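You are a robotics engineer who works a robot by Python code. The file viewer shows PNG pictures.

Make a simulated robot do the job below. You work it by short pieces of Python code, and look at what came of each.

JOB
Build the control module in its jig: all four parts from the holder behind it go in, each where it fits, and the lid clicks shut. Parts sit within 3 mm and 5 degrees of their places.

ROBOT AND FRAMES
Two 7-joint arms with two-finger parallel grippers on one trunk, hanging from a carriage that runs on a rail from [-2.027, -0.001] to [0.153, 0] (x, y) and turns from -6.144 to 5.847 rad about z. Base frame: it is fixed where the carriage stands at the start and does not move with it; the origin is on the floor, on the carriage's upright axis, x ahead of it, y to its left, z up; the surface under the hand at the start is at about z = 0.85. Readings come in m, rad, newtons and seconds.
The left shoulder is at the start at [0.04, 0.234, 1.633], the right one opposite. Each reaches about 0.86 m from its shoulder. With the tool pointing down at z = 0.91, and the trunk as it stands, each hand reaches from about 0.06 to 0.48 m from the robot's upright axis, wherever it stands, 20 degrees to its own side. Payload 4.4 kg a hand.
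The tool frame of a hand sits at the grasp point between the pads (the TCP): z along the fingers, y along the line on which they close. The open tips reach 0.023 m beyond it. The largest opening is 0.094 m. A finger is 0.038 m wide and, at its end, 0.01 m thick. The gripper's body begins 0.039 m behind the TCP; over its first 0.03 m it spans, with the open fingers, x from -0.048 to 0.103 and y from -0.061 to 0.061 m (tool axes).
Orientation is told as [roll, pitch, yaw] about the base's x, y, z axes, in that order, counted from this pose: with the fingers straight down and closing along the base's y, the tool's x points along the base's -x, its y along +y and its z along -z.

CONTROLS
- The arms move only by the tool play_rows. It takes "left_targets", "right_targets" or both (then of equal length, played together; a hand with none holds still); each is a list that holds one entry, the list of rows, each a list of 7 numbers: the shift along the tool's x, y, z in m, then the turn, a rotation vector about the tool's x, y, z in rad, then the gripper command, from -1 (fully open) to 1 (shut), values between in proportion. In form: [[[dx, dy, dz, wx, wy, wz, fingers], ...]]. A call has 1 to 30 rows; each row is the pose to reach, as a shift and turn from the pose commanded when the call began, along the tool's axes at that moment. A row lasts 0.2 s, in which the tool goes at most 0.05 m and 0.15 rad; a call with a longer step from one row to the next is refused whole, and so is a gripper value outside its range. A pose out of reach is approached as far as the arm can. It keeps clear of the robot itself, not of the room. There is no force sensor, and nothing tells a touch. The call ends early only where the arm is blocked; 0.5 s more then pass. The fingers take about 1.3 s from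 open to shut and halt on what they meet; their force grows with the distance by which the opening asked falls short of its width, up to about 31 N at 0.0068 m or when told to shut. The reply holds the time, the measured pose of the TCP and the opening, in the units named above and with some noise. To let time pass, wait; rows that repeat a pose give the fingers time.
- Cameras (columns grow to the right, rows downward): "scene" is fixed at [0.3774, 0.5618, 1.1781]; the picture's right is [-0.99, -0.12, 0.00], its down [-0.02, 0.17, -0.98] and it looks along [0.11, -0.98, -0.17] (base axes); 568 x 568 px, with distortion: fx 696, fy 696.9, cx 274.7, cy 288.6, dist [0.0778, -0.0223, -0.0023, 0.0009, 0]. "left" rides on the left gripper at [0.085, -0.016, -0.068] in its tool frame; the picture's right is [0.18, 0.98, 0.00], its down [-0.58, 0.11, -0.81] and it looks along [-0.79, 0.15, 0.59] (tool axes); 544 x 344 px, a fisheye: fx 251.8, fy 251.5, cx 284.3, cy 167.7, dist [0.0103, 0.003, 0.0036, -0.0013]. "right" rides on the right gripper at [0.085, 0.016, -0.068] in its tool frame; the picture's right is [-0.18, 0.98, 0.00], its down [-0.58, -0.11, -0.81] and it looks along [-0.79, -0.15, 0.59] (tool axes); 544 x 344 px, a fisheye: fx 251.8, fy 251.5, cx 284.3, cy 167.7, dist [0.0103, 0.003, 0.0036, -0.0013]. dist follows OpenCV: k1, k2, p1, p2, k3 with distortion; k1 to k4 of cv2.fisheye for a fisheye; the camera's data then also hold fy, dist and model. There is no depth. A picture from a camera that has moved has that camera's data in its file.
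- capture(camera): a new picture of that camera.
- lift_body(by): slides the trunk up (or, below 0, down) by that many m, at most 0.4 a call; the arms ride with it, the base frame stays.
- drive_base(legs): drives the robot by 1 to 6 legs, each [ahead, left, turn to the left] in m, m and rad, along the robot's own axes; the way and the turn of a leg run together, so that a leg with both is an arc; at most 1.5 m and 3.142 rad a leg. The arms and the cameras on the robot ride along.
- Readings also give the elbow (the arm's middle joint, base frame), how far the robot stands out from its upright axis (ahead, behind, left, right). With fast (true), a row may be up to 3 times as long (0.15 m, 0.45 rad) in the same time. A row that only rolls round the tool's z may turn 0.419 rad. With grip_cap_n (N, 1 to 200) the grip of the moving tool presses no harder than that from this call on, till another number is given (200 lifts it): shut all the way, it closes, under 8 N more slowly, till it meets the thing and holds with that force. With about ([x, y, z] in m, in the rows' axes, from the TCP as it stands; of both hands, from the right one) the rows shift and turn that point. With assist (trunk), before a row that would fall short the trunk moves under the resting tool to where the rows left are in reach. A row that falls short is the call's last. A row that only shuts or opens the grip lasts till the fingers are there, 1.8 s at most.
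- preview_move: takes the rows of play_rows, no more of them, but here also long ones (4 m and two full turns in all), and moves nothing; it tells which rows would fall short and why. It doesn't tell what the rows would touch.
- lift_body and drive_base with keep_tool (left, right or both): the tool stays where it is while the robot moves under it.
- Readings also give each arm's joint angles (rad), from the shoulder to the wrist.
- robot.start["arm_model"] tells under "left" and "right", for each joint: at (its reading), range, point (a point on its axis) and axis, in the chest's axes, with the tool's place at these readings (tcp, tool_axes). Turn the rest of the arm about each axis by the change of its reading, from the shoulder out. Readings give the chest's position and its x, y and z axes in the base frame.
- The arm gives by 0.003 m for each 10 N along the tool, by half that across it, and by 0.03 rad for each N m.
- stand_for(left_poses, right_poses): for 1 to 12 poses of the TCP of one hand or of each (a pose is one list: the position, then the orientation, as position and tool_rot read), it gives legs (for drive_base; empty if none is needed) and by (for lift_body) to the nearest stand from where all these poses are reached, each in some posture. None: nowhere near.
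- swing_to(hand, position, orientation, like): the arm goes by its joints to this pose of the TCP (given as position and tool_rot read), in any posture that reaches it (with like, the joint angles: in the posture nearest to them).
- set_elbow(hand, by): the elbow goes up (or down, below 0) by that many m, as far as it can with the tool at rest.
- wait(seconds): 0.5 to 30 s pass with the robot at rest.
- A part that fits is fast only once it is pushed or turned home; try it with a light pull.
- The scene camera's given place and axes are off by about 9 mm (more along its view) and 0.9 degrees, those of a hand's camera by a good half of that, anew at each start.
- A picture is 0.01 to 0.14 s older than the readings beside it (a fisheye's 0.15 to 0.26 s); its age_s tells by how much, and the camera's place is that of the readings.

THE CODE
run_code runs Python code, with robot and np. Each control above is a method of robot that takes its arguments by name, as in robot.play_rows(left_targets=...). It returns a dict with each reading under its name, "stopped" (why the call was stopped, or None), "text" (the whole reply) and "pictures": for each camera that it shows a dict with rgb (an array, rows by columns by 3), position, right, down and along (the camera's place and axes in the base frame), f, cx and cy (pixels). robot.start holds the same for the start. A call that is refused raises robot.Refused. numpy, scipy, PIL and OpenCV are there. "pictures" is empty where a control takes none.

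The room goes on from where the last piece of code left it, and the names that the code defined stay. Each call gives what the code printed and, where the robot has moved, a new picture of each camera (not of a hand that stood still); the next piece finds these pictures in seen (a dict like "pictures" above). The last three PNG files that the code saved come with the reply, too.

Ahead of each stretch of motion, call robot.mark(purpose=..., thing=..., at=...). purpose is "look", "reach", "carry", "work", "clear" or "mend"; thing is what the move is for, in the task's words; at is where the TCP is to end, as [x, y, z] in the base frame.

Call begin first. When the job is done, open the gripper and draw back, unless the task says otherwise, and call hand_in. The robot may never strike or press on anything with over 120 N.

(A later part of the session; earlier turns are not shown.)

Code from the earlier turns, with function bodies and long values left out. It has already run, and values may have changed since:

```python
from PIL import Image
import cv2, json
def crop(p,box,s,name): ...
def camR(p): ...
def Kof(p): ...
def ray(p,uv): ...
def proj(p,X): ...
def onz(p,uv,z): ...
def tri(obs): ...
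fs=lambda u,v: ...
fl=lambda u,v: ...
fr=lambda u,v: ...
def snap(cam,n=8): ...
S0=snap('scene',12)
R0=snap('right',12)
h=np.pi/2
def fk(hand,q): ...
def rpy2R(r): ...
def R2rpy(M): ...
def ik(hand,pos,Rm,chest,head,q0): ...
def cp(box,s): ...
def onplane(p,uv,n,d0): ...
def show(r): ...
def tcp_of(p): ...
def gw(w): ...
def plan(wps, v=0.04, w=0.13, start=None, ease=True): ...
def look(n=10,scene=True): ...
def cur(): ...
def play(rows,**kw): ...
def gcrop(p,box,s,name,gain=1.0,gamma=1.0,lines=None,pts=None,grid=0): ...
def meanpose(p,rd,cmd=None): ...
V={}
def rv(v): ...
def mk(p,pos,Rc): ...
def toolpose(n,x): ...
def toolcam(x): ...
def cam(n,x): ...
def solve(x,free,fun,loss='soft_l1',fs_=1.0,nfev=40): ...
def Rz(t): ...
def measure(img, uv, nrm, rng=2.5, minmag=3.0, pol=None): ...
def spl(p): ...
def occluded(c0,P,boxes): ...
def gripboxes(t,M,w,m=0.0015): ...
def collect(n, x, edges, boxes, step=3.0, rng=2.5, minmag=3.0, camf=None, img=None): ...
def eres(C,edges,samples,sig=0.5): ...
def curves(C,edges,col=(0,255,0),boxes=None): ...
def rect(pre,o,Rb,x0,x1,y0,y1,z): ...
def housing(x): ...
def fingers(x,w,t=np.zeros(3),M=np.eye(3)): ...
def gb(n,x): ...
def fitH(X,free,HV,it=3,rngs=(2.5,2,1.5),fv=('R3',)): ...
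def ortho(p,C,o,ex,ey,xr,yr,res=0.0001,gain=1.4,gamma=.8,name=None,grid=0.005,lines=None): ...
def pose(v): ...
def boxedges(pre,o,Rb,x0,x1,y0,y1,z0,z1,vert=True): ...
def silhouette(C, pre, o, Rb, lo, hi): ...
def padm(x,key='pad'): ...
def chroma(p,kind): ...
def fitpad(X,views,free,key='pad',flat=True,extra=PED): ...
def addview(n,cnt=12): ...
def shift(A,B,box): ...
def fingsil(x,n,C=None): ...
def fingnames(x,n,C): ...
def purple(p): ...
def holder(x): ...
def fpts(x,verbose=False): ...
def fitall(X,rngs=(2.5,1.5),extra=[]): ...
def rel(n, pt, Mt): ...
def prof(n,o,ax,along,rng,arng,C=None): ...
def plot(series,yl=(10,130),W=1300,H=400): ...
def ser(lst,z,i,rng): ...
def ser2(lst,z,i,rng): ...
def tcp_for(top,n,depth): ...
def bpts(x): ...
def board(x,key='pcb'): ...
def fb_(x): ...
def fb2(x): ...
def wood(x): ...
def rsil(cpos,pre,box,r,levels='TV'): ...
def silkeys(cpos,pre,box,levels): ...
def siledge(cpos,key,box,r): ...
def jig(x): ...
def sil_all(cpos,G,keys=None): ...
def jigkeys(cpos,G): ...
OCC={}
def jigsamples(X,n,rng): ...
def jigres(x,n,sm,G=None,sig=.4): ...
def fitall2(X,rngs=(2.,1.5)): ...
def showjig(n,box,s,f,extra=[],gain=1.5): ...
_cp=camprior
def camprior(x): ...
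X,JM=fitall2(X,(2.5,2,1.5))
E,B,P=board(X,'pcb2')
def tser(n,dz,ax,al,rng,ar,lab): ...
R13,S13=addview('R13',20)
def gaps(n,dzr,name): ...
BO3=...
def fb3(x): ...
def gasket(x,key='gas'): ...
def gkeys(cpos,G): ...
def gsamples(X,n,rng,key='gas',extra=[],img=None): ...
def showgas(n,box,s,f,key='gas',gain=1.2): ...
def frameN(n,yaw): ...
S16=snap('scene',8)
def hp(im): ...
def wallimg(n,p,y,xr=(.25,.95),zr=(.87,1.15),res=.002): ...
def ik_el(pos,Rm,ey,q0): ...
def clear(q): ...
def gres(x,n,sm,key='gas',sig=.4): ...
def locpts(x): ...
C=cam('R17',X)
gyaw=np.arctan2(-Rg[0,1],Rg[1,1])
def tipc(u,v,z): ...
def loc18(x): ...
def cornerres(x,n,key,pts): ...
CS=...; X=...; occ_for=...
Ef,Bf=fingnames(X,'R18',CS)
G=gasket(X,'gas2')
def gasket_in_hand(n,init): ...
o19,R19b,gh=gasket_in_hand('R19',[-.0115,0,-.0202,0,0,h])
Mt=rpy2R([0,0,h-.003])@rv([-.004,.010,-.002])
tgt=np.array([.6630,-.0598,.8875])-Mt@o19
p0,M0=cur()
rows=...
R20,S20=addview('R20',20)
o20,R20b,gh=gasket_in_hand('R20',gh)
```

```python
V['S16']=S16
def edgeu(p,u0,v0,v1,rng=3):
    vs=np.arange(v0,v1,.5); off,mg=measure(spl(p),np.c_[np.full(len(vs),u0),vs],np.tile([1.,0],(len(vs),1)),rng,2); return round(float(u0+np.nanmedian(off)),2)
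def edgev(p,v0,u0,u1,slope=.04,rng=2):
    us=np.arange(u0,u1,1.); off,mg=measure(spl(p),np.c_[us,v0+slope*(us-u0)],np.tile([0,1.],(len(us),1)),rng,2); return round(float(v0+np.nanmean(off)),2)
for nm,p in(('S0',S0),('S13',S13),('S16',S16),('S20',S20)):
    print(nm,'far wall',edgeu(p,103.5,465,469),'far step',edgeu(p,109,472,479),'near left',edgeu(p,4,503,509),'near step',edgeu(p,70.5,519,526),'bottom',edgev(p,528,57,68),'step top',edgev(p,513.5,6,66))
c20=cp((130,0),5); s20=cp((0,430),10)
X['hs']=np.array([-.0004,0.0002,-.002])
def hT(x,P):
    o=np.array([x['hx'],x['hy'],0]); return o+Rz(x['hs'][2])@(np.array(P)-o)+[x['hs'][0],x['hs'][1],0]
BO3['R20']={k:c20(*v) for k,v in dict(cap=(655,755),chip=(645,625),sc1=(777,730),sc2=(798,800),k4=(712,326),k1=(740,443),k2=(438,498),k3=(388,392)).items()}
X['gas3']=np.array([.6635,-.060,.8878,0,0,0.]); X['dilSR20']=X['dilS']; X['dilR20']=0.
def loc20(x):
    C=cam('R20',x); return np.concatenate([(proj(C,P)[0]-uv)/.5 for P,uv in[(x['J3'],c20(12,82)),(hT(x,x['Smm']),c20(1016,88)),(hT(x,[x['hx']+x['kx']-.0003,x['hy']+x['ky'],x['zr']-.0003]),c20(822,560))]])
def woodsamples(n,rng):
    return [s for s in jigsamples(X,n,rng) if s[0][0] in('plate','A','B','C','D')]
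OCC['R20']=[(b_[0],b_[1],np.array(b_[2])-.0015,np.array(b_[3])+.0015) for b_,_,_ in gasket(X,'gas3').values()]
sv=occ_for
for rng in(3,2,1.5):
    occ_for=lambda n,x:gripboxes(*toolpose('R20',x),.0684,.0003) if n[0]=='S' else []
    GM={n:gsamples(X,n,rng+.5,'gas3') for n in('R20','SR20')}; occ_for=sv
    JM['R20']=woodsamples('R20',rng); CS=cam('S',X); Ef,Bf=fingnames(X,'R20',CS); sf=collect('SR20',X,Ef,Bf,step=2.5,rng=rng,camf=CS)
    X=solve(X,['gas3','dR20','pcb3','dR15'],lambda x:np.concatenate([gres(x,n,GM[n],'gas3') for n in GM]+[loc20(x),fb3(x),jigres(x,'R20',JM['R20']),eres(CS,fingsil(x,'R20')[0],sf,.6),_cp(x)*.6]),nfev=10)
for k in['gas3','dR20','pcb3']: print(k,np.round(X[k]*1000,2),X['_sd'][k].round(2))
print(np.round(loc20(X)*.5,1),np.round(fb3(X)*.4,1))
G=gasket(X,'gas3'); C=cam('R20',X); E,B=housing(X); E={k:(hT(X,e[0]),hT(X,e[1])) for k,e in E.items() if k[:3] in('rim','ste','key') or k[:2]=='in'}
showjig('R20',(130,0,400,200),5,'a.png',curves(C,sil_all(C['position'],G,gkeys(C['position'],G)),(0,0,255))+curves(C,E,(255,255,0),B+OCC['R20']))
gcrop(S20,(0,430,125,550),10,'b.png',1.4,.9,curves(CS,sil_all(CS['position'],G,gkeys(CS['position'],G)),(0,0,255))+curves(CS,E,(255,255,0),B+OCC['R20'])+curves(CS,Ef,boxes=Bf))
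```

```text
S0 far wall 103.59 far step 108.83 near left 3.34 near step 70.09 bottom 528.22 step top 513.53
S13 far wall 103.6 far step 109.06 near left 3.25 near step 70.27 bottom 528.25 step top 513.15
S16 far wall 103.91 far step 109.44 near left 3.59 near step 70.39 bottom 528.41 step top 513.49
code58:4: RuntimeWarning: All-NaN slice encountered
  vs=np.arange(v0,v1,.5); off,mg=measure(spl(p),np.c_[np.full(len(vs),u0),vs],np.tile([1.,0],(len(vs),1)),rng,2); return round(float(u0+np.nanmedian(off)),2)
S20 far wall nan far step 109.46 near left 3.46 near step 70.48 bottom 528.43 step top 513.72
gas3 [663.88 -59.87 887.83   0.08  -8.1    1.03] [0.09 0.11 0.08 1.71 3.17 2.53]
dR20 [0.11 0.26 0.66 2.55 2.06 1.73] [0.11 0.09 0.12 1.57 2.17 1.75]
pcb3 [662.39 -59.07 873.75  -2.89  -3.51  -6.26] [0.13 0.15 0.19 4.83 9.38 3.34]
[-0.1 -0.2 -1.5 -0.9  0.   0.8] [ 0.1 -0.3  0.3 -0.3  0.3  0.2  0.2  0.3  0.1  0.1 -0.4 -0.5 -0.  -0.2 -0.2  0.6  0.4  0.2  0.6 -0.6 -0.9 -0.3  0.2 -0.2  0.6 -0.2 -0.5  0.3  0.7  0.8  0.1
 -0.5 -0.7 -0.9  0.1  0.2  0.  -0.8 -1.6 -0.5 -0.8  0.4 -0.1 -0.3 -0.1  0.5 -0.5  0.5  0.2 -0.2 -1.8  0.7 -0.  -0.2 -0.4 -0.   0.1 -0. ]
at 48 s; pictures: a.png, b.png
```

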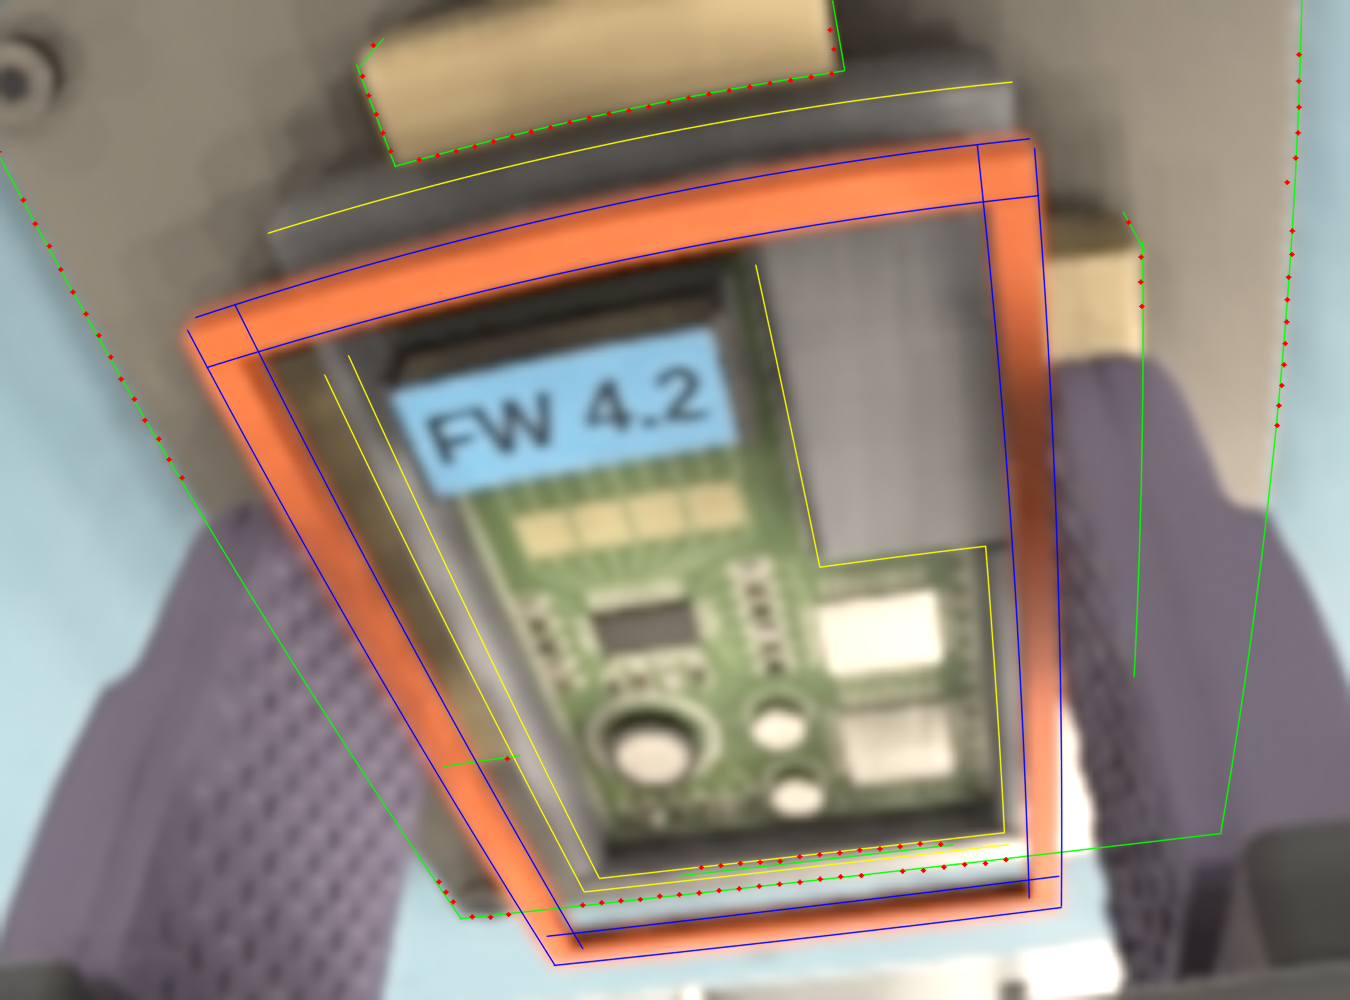

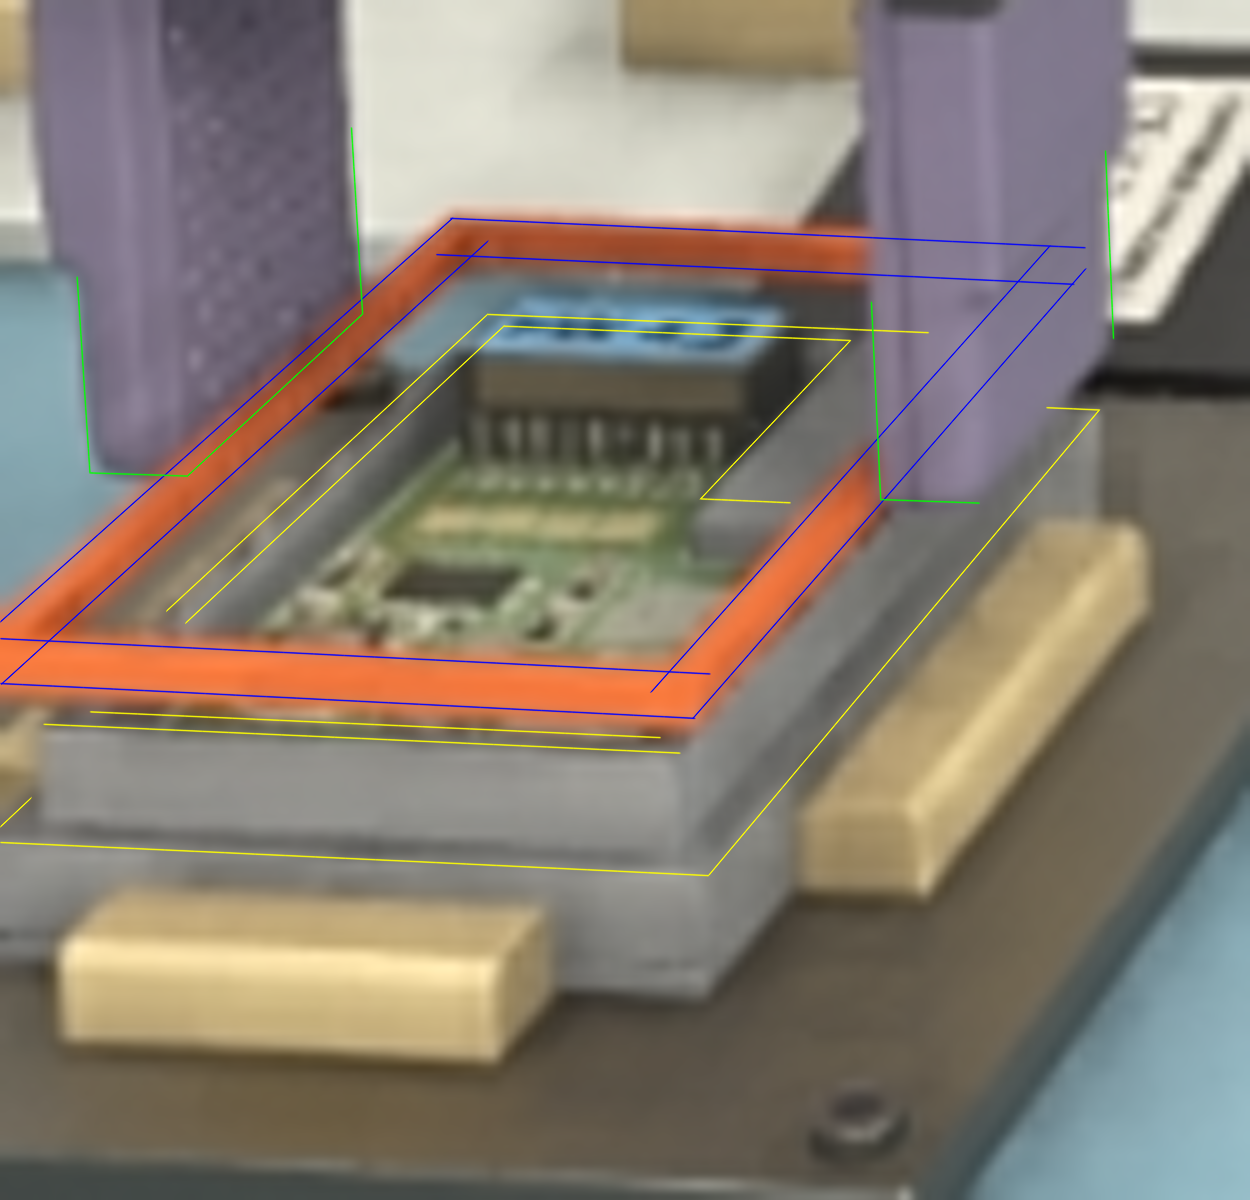

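```python
def nudge(d,rot,about):
    p0,M0=cur(); Rr_=rv(rot); c=p0+M0@about; return c+np.array(d)-Rr_@M0@about, Rr_@M0
p1,M1=nudge([-.0011,0,-.004],[0,.005,-.005],o20)
r=play(plan([(p1,M1,None,.0022)],ease=False))
R21,S21=addview('R21',20)
X['dR21']=X['dR20'].copy(); X['dilSR21']=X['dilS']; X['dilR21']=0.
def track(n0,n1,uv,half=7):
    g=lambda p:cv2.cvtColor(p['f32'],cv2.COLOR_RGB2GRAY); A=g(V[n0]); B_=g(V[n1])
    return A,B_
def track_pts(n0,n1,pts3,uv0,half=6):
    A=cv2.cvtColor(V[n0]['rgb'],cv2.COLOR_RGB2GRAY); B_=cv2.cvtColor(V[n1]['rgb'],cv2.COLOR_RGB2GRAY)
    g0=np.array(uv0,np.float32).reshape(-1,1,2); g1=(np.array(uv0)+proj(cam(n1,X),pts3)-proj(cam(n0,X),pts3)).astype(np.float32).reshape(-1,1,2)
    q,stt,err=cv2.calcOpticalFlowPyrLK(A,B_,g0,g1,winSize=(2*half+1,)*2,maxLevel=0,flags=cv2.OPTFLOW_USE_INITIAL_FLOW,criteria=(3,50,1e-3)); return q.reshape(-1,2),err.ravel()
gcrop(R21,(130,0,400,200),5,'a.png',1.4,.85); gcrop(S21,(0,430,125,550),10,'b.png',1.4,.9)
def fitgas(n,key,init):
    global X,occ_for
    P=board(X,'pcb3')[2]; ks=list(BO3['R20']); p3=[P[k] for k in ks]+[X['J3']]; u0=[BO3['R20'][k] for k in ks]+[c20(12,82)]
    bias=np.array(u0)-proj(cam('R20',X),p3); q,err=track_pts('R20',n,p3,u0); q=q-bias
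    X[key]=np.array(init,float); OCC[n]=[(b_[0],b_[1],np.array(b_[2])-.0015,np.array(b_[3])+.0015) for b_,_,_ in gasket(X,key).values()]
    for rng in(2.5,2,1.5):
        occ_for=lambda m,x:gripboxes(*toolpose(n,x),.0684,.0003) if m[0]=='S' else []
        GM={m:gsamples(X,m,rng+.5,key) for m in(n,'S'+n)}; occ_for=sv; JM[n]=woodsamples(n,rng)
        X=solve(X,[key,'d'+n],lambda x:np.concatenate([gres(x,m,GM[m],key) for m in GM]+[(proj(cam(n,x),p3)-q).ravel()/.3,jigres(x,n,JM[n]),_cp(x)*.6]),nfev=10)
    print(key,np.round(X[key]*1000,2),'hand',np.round(X['d'+n]*1000,2),'track res',np.round((proj(cam(n,X),p3)-q).ravel(),1))
fitgas('R21','gas4',X['gas3']+[-.0011,0,-.004,0,.005,-.005])
og,Rg=pose(X['gas4']); o=np.array([.6628,-.0598,0]); Rb=Rz(-.004)
ims=[ortho(R21,cam('R21',X),o+[0,0,z],Rb[:,0],Rb[:,1],(-.038,.038),(-.055,.055),.00011,1.6,.8) for z in(.8795,og[2])]
Image.fromarray(np.hstack(ims)).save('c.png')
```

```text
stopped None | t 48.7 | pos [0.6613, -0.0712, 0.9041] rot [0.009, 0.011, 1.565] w 0.0674 | elbow [0.3994, -0.1917, 1.2119] q [0.267, 0.098, -0.19, 0.953, 0.148, -1.216, -1.117]
cmd [ 0.6621 -0.0713  0.9036] [0.009  0.01   1.5649] | read-cmd mm [-0.8  0.1  0.5] cam-cmd mm [nan nan nan] chest [0.1489, 0.0012, 1.5624]
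tcp [ 0.6614 -0.0714  0.9049] [0.011  0.0101 1.5665]
R21 mean-cmd mm [-0.8  0.   0.9] rot mrad [-0.5  1.   0.9]
gas4 [662.47 -60.44 883.61  -1.34  -7.82  -3.31] hand [ 1.42 -0.64 -0.27 -4.76 -7.41  5.16] track res [ -0.6   0.7 106.5 -21.7  -0.5   0.8  -0.3   0.9  -0.3   0.   -0.2   0.4  -0.7  -0.3  -0.2  -0.    0.3  -0.3]
at 49 s; pictures: scene, right, a.png, b.png, c.png
```

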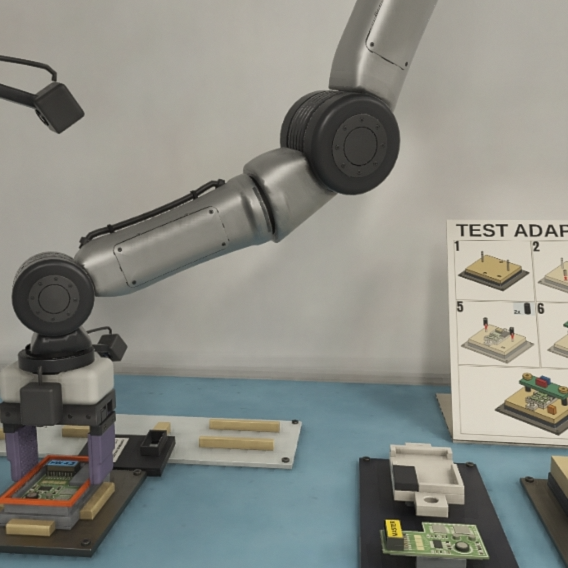

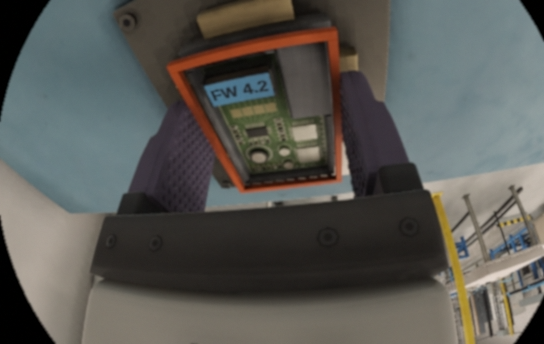

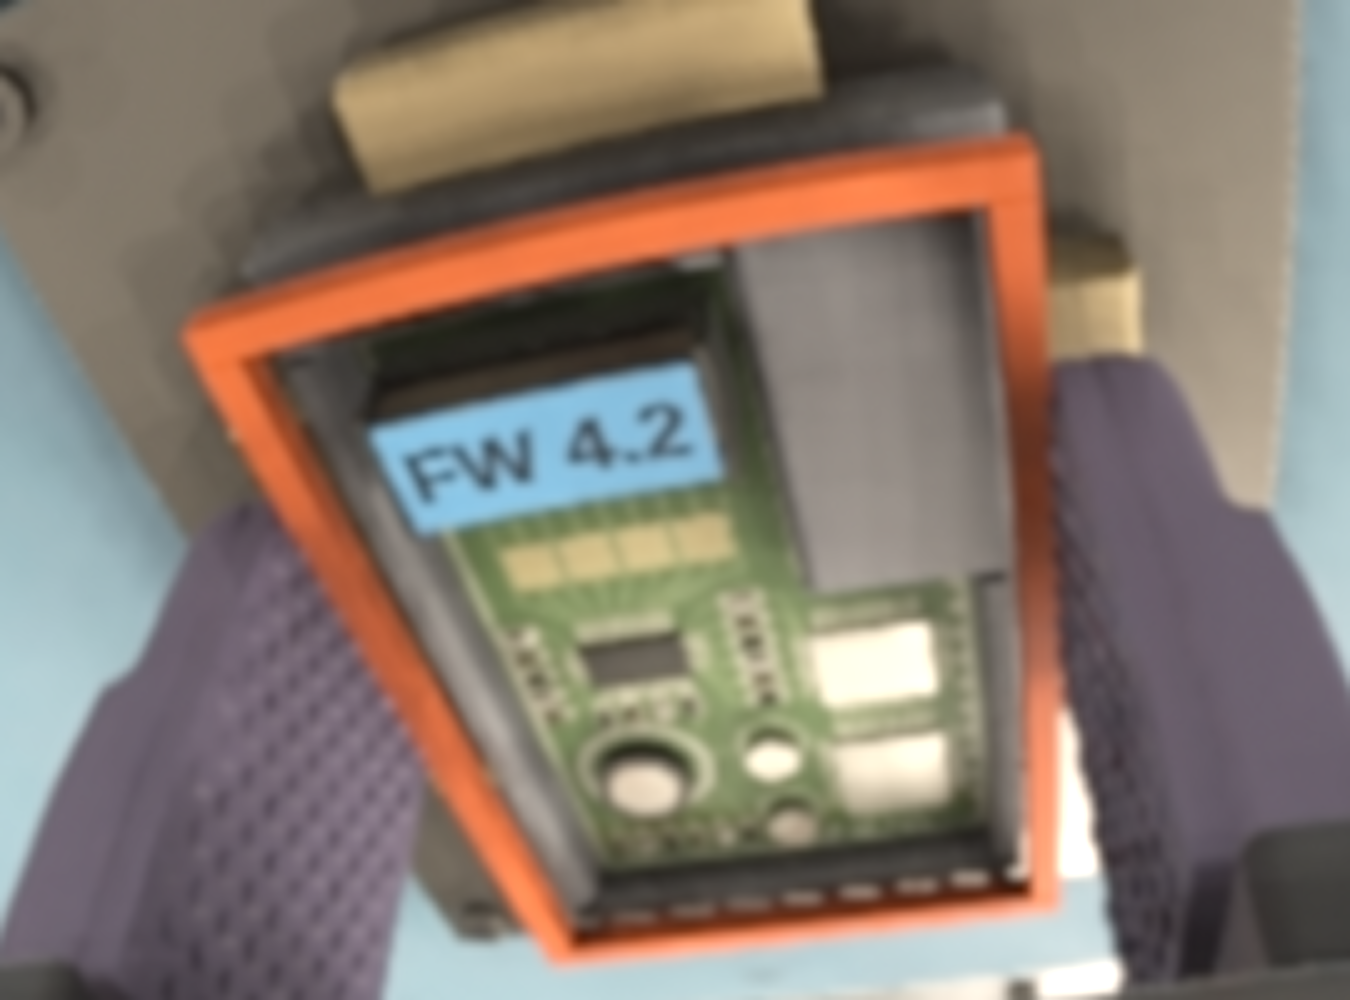

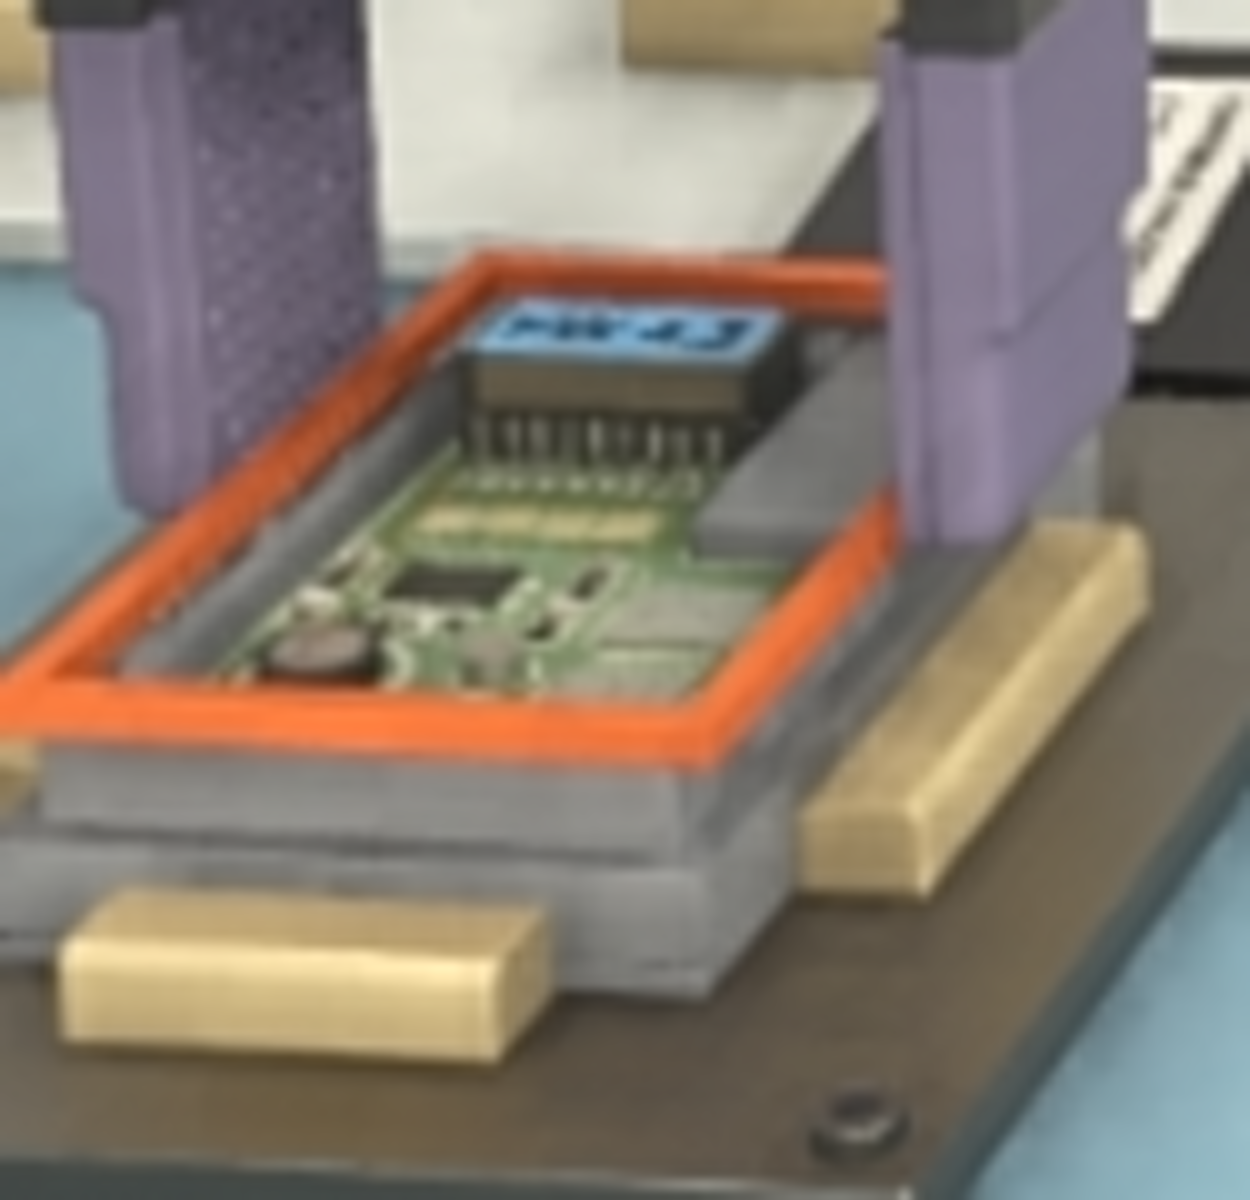

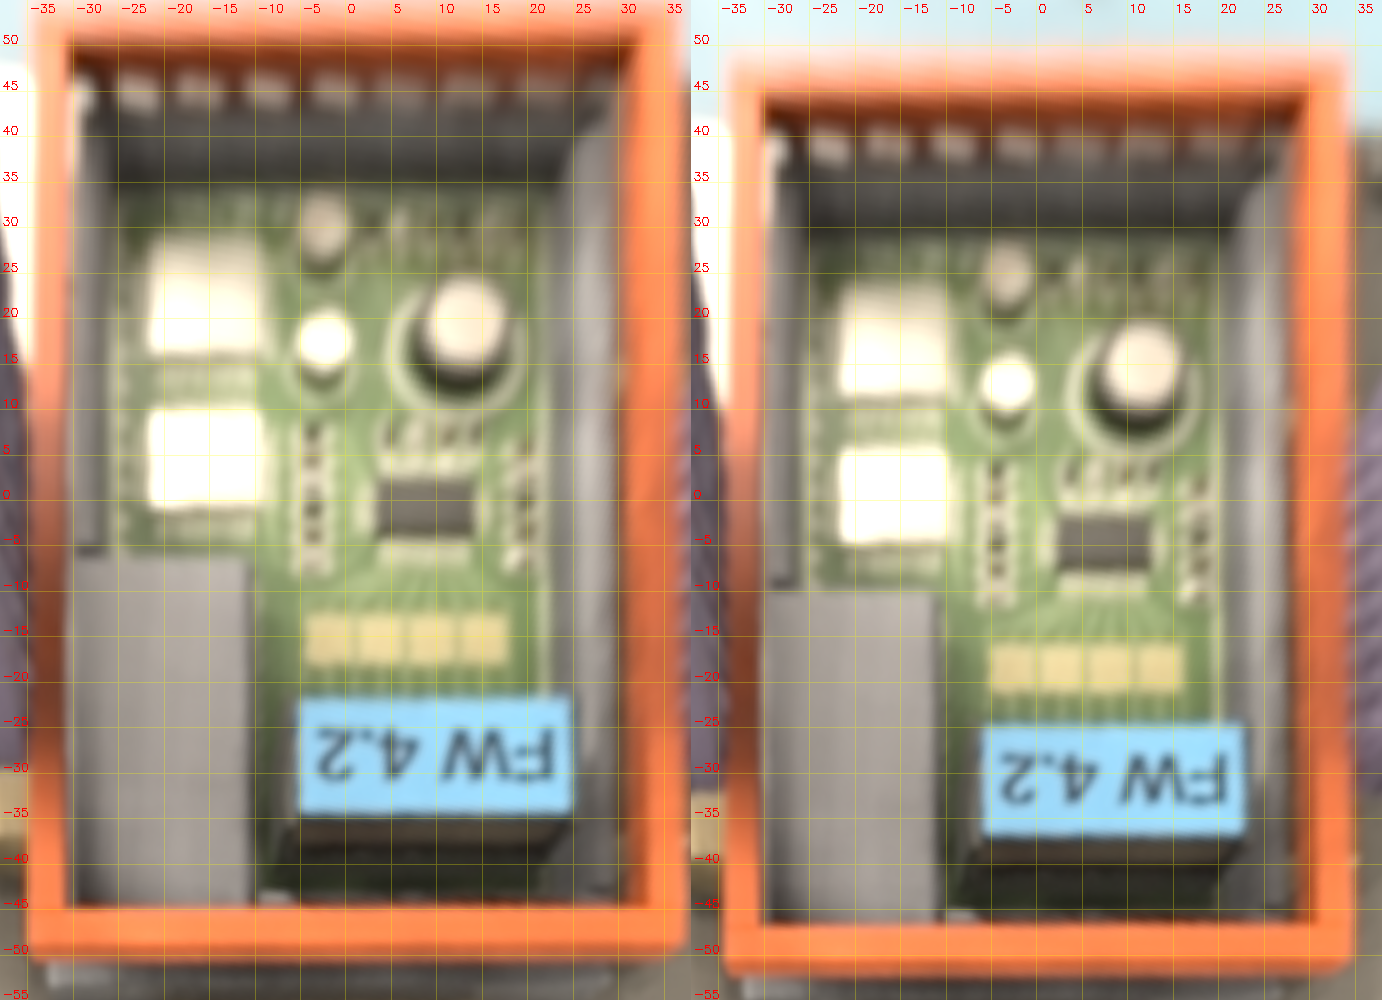

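```python
def fitgas(n,key,init):
    global X,occ_for
    P=board(X,'pcb3')[2]; ks=[k for k in BO3['R20'] if k!='chip']; p3=np.array([P[k] for k in ks]+[X['J3']]); u0=np.array([BO3['R20'][k] for k in ks]+[c20(12,82)])
    bias=u0-proj(cam('R20',X),p3); q,err=track_pts('R20',n,p3,u0); q=q-bias
    ok=np.linalg.norm(proj(cam(n,X),p3)-q,axis=1)<6; p3=p3[ok]; q=q[ok]
    X[key]=np.array(init,float); OCC[n]=[(b_[0],b_[1],np.array(b_[2])-.0015,np.array(b_[3])+.0015) for b_,_,_ in gasket(X,key).values()]
    for rng in(2.5,2,1.5):
        occ_for=lambda m,x:gripboxes(*toolpose(n,x),.0684,.0003) if m[0]=='S' else []
        GM={m:gsamples(X,m,rng+.5,key) for m in(n,'S'+n)}; occ_for=sv; JM[n]=woodsamples(n,rng)
        X=solve(X,[key,'d'+n],lambda x:np.concatenate([gres(x,m,GM[m],key) for m in GM]+[(proj(cam(n,x),p3)-q).ravel()/.3,jigres(x,n,JM[n]),_cp(x)*.6]),nfev=15)
    print(key,np.round(X[key]*1000,2),'hand',np.round(X['d'+n]*1000,2),'track res',np.round((proj(cam(n,X),p3)-q).ravel(),1))
fitgas('R21','gas4',X['gas4'])
og,Rg=pose(X['gas4']); o=np.array([.6628,-.0598,0]); Rb=Rz(-.004)
def s2(n,z,i,rng,ar,lab,ch=None):
    s,v=prof(n,o+[0,0,z],Rb[:,i],Rb[:,1-i],rng,ar); return (s,v.mean(1) if ch is None else v[:,0]-v[:,1]+20,lab)
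Image.fromarray(np.vstack([
 plot([s2('R21',.8795,0,(-.037,-.022),(-.03,-.012),'rim -x y<0'),s2('R21',.8795,0,(-.037,-.022),(.0,.015),'rim -x y>0'),s2('R21',og[2],0,(-.037,-.022),(-.03,-.012),'gasket y<0',1),s2('R21',og[2],0,(-.037,-.022),(.015,.035),'gasket y>0',1)],(0,150),H=280),
 plot([s2('R21',.8795,0,(.022,.037),(-.03,-.012),'rim +x y<0'),s2('R21',.8795,0,(.022,.037),(.01,.03),'rim +x y>0'),s2('R21',og[2],0,(.022,.037),(-.03,-.012),'gasket y<0',1),s2('R21',og[2],0,(.022,.037),(.015,.035),'gasket y>0',1)],(0,150),H=280),
 plot([s2('R21',.8795,1,(-.056,-.038),(-.009,-.006),'rim -y'),s2('R21',.870,1,(-.056,-.038),(-.031,-.024),'step -y'),s2('R21',og[2],1,(-.056,-.038),(-.02,.02),'gasket',1),s2('R21',og[2],1,(-.056,-.038),(-.02,.02),'gasket lum')],(0,150),H=280),
 plot([s2('R21',.8795,1,(.038,.056),(-.02,.02),'rim +y'),s2('R21',og[2],1,(.038,.056),(-.02,.02),'gasket',1),s2('R21',og[2],1,(.038,.056),(-.02,.02),'gasket lum')],(0,150),H=280)])).save('a.png')
```

```text
gas4 [662.51 -60.42 883.62  -1.28  -7.42  -4.94] hand [ 1.38 -0.63 -0.25 -5.12 -9.37  3.29] track res [-0.5  0.6 -0.4  0.8 -0.2  0.9 -0.5 -0.  -0.3  0.3 -0.7 -0.4 -0.2 -0.   0.5 -0.1]
at 49 s; pictures: a.png
```

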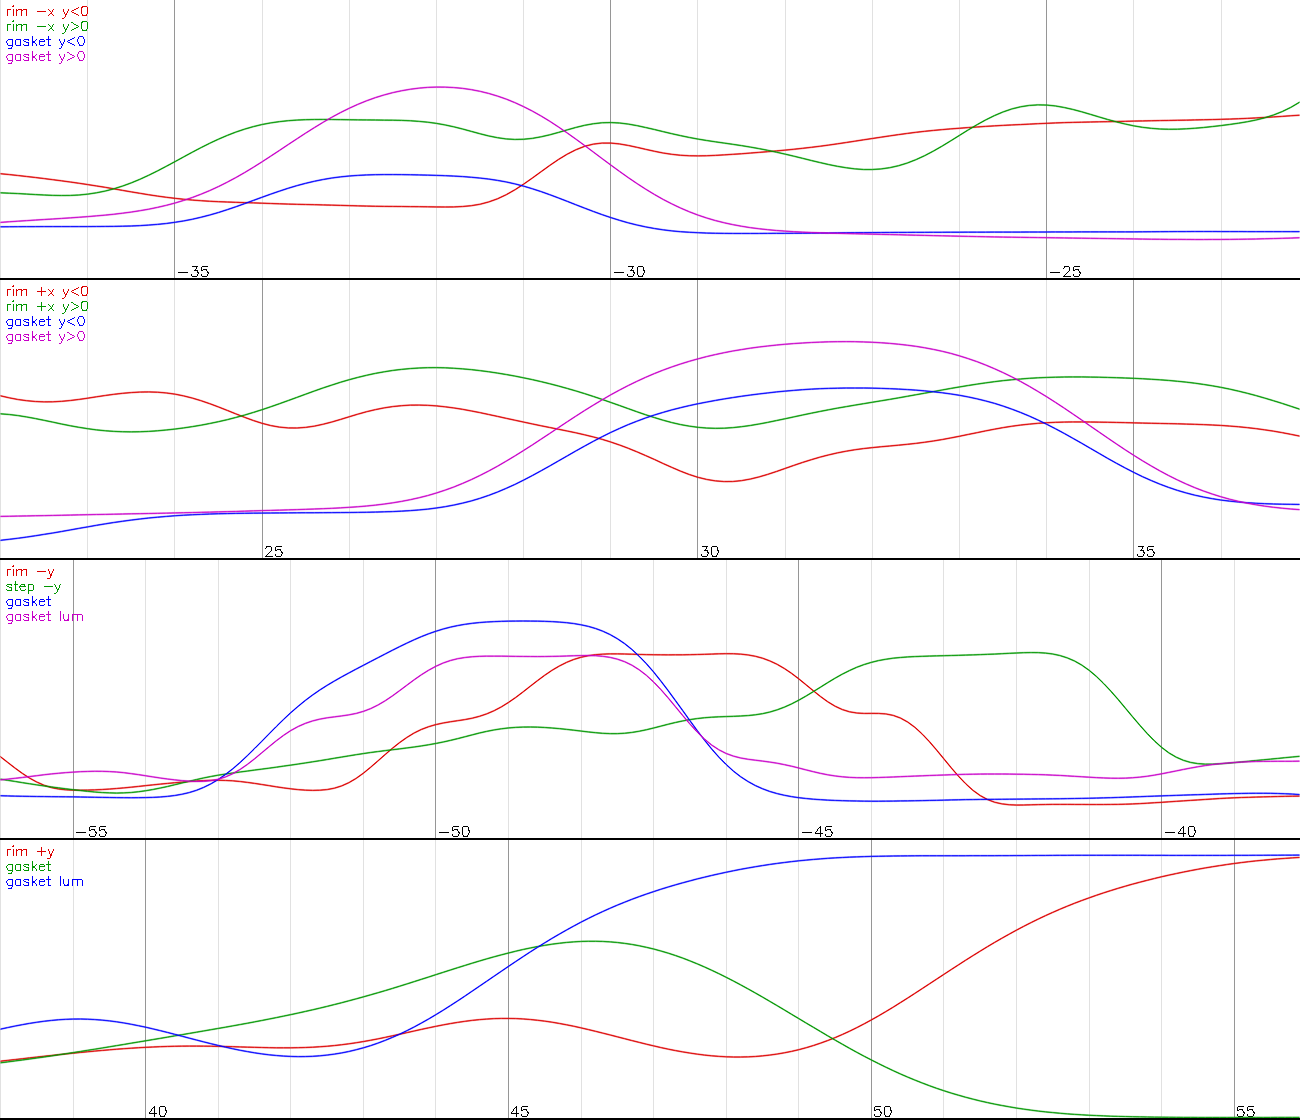

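```python
p1,M1=nudge([0,.0003,-.0055],[0,0,0],o20)
r=play(plan([(p1,M1,None,.0014)],ease=False))
R22,S22=addview('R22',14)
X['dR22']=X['dR21'].copy(); X['dilSR22']=X['dilS']; X['dilR22']=0.
gcrop(R22,(130,0,400,200),5,'a.png',1.4,.85); gcrop(S22,(0,430,125,550),10,'b.png',1.4,.9)
gasket_in_hand('R21',gh); gasket_in_hand('R22',gh)
fitgas('R22','gas5',X['gas4']+[0,.0003,-.0055,0,0,0])
```

```text
stopped None | t 50.0 | pos [0.6625, -0.0712, 0.8989] rot [0.008, 0.011, 1.567] w 0.0674 | elbow [0.4004, -0.1885, 1.2138] q [0.276, 0.094, -0.192, 0.923, 0.148, -1.196, -1.119]
cmd [ 0.6621 -0.071   0.8981] [0.009  0.01   1.5649] | read-cmd mm [ 0.4 -0.2  0.8] cam-cmd mm [nan nan nan] chest [0.1491, 0.0012, 1.5624]
tcp [ 0.6623 -0.0709  0.8996] [0.0088 0.0095 1.5668]
R22 mean-cmd mm [ 0.3 -0.   1.1] rot mrad [-0.3 -0.6  2. ]
R21 centre [-11.62   0.12  20.07] normal [ 0.0174  0.0031 -0.9998] long [-0.9998 -0.0043 -0.0174] top z at fingers 20.16 20.38 sd [0.17 0.09 0.22 8.11 3.21 2.47]
R22 centre [-10.81  -0.08  18.73] normal [ 0.0088  0.0042 -1.    ] long [-0.9999 -0.005  -0.0088] top z at fingers 18.68 18.97 sd [0.18 0.09 0.25 8.54 3.67 2.55]
gas5 [662.76 -59.5  878.78   9.55 -19.22 -12.77] hand [ 0.51 -0.03 -0.16 -1.28  0.95  1.23] track res [ 0.   0.1  0.1  0.3  0.4  0.3 -0.1  0.5 -0.1  0.2 -0.2 -0.2 -0.1  0.7  0.1 -0.5]
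at 50 s; pictures: scene, right, a.png, b.png
```

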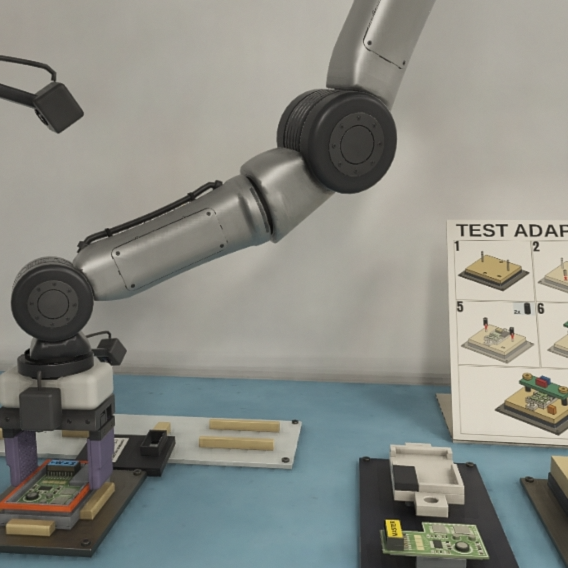

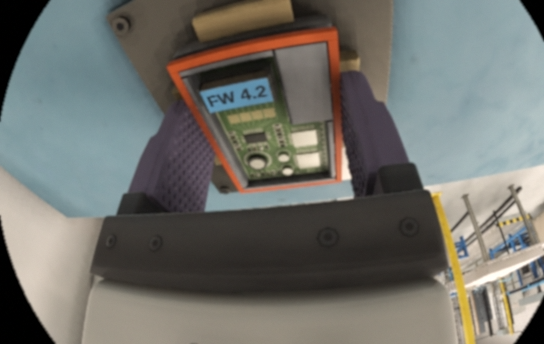

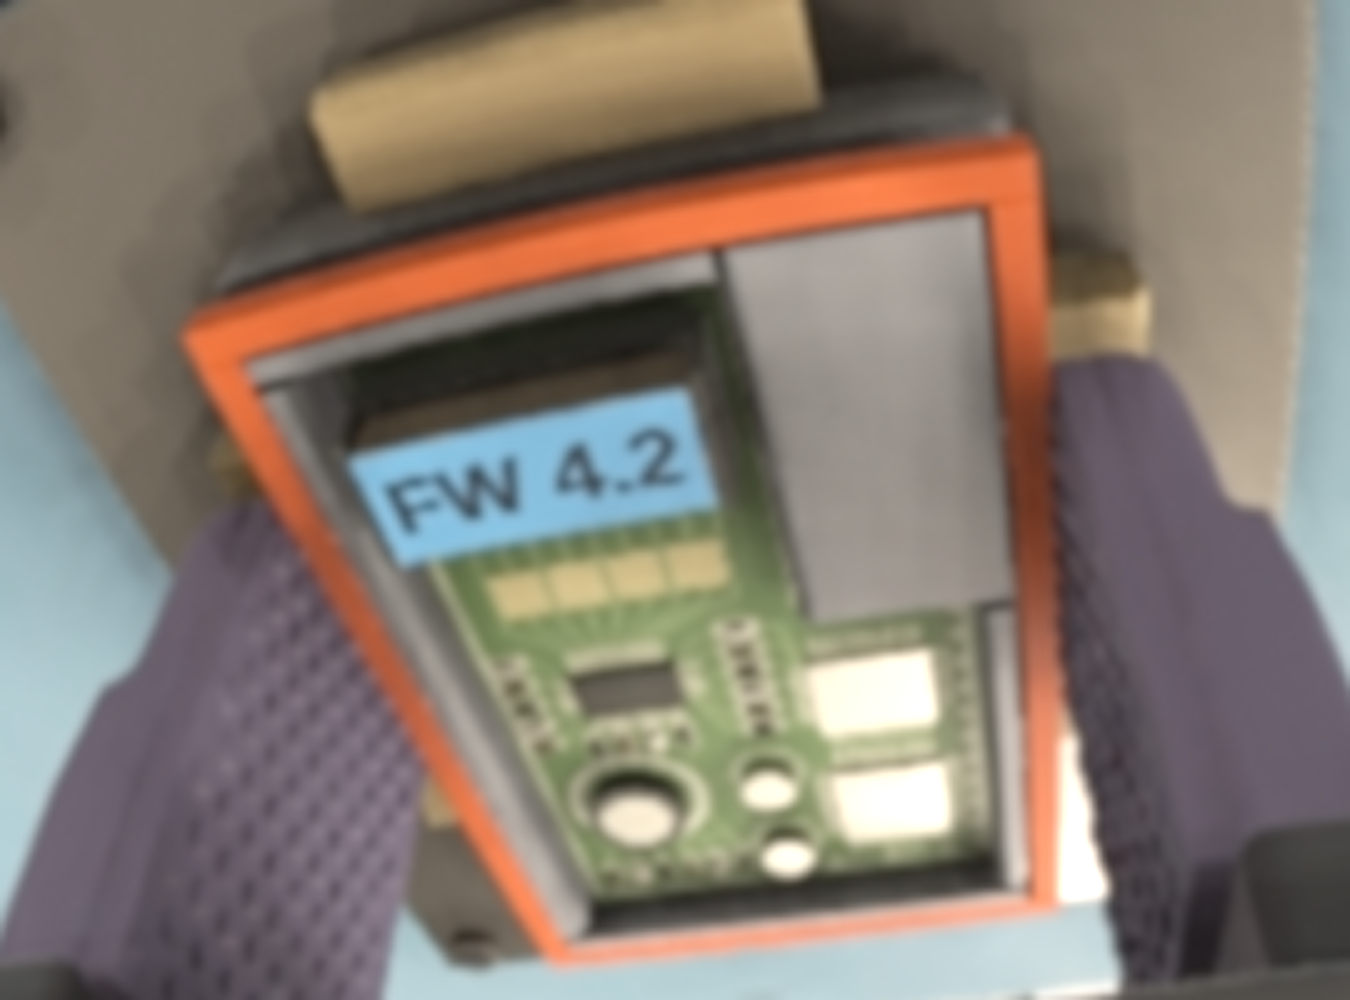

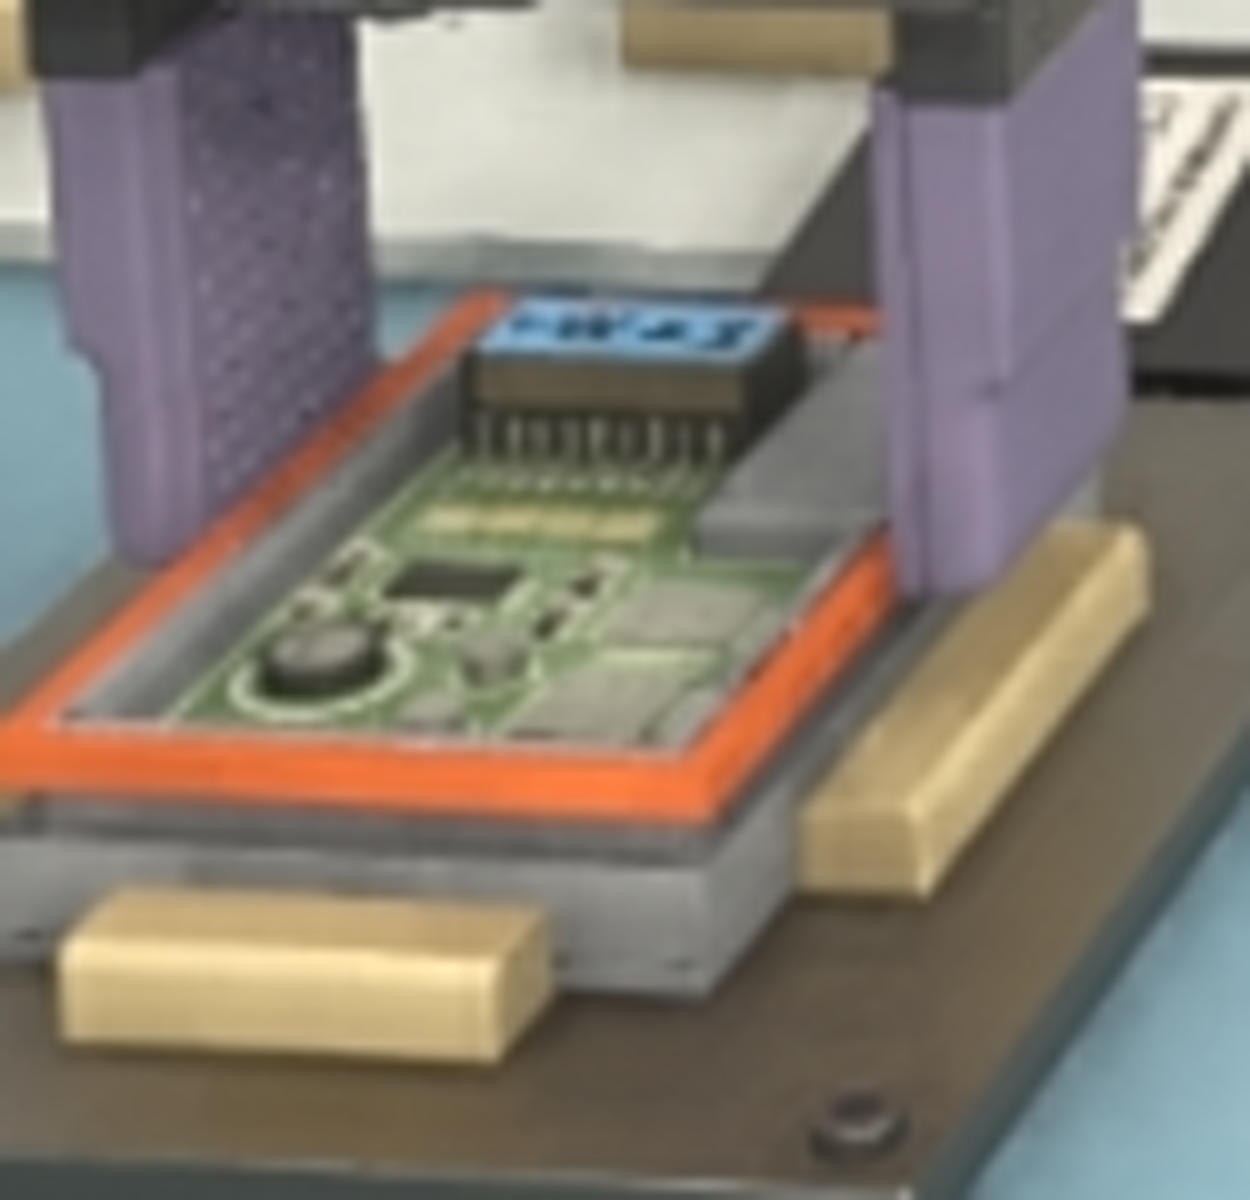

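```python
p1,M1=nudge([0,0,-.0061],[0,0,0],o20)
r=play(plan([(p1,M1,None,.0021)],ease=False))
R23,S23=addview('R23',10)
gcrop(R23,(130,0,400,200),5,'a.png',1.4,.85); gcrop(S23,(0,430,125,550),10,'b.png',1.4,.9)
# the lid, from the views so far
c15=cp((20,0),7)
gcrop(V['R15'],(20,0,215,150),7,'c.png',1.7,.75)
```

```text
stopped None | t 50.8 | pos [0.6627, -0.0706, 0.8939] rot [0.008, 0.006, 1.567] w 0.0673 | elbow [0.4042, -0.1872, 1.2155] q [0.286, 0.091, -0.192, 0.89, 0.15, -1.171, -1.124]
cmd [ 0.6621 -0.071   0.892 ] [0.009  0.01   1.5649] | read-cmd mm [0.6 0.4 1.9] cam-cmd mm [nan nan nan] chest [0.1491, 0.0009, 1.5625]
tcp [ 0.6631 -0.0701  0.8964] [0.0098 0.0073 1.5669]
R23 mean-cmd mm [0.8 0.7 3.2] rot mrad [ 3.4 -0.1  2.1]
at 51 s; pictures: scene, right, a.png, b.png, c.png
```

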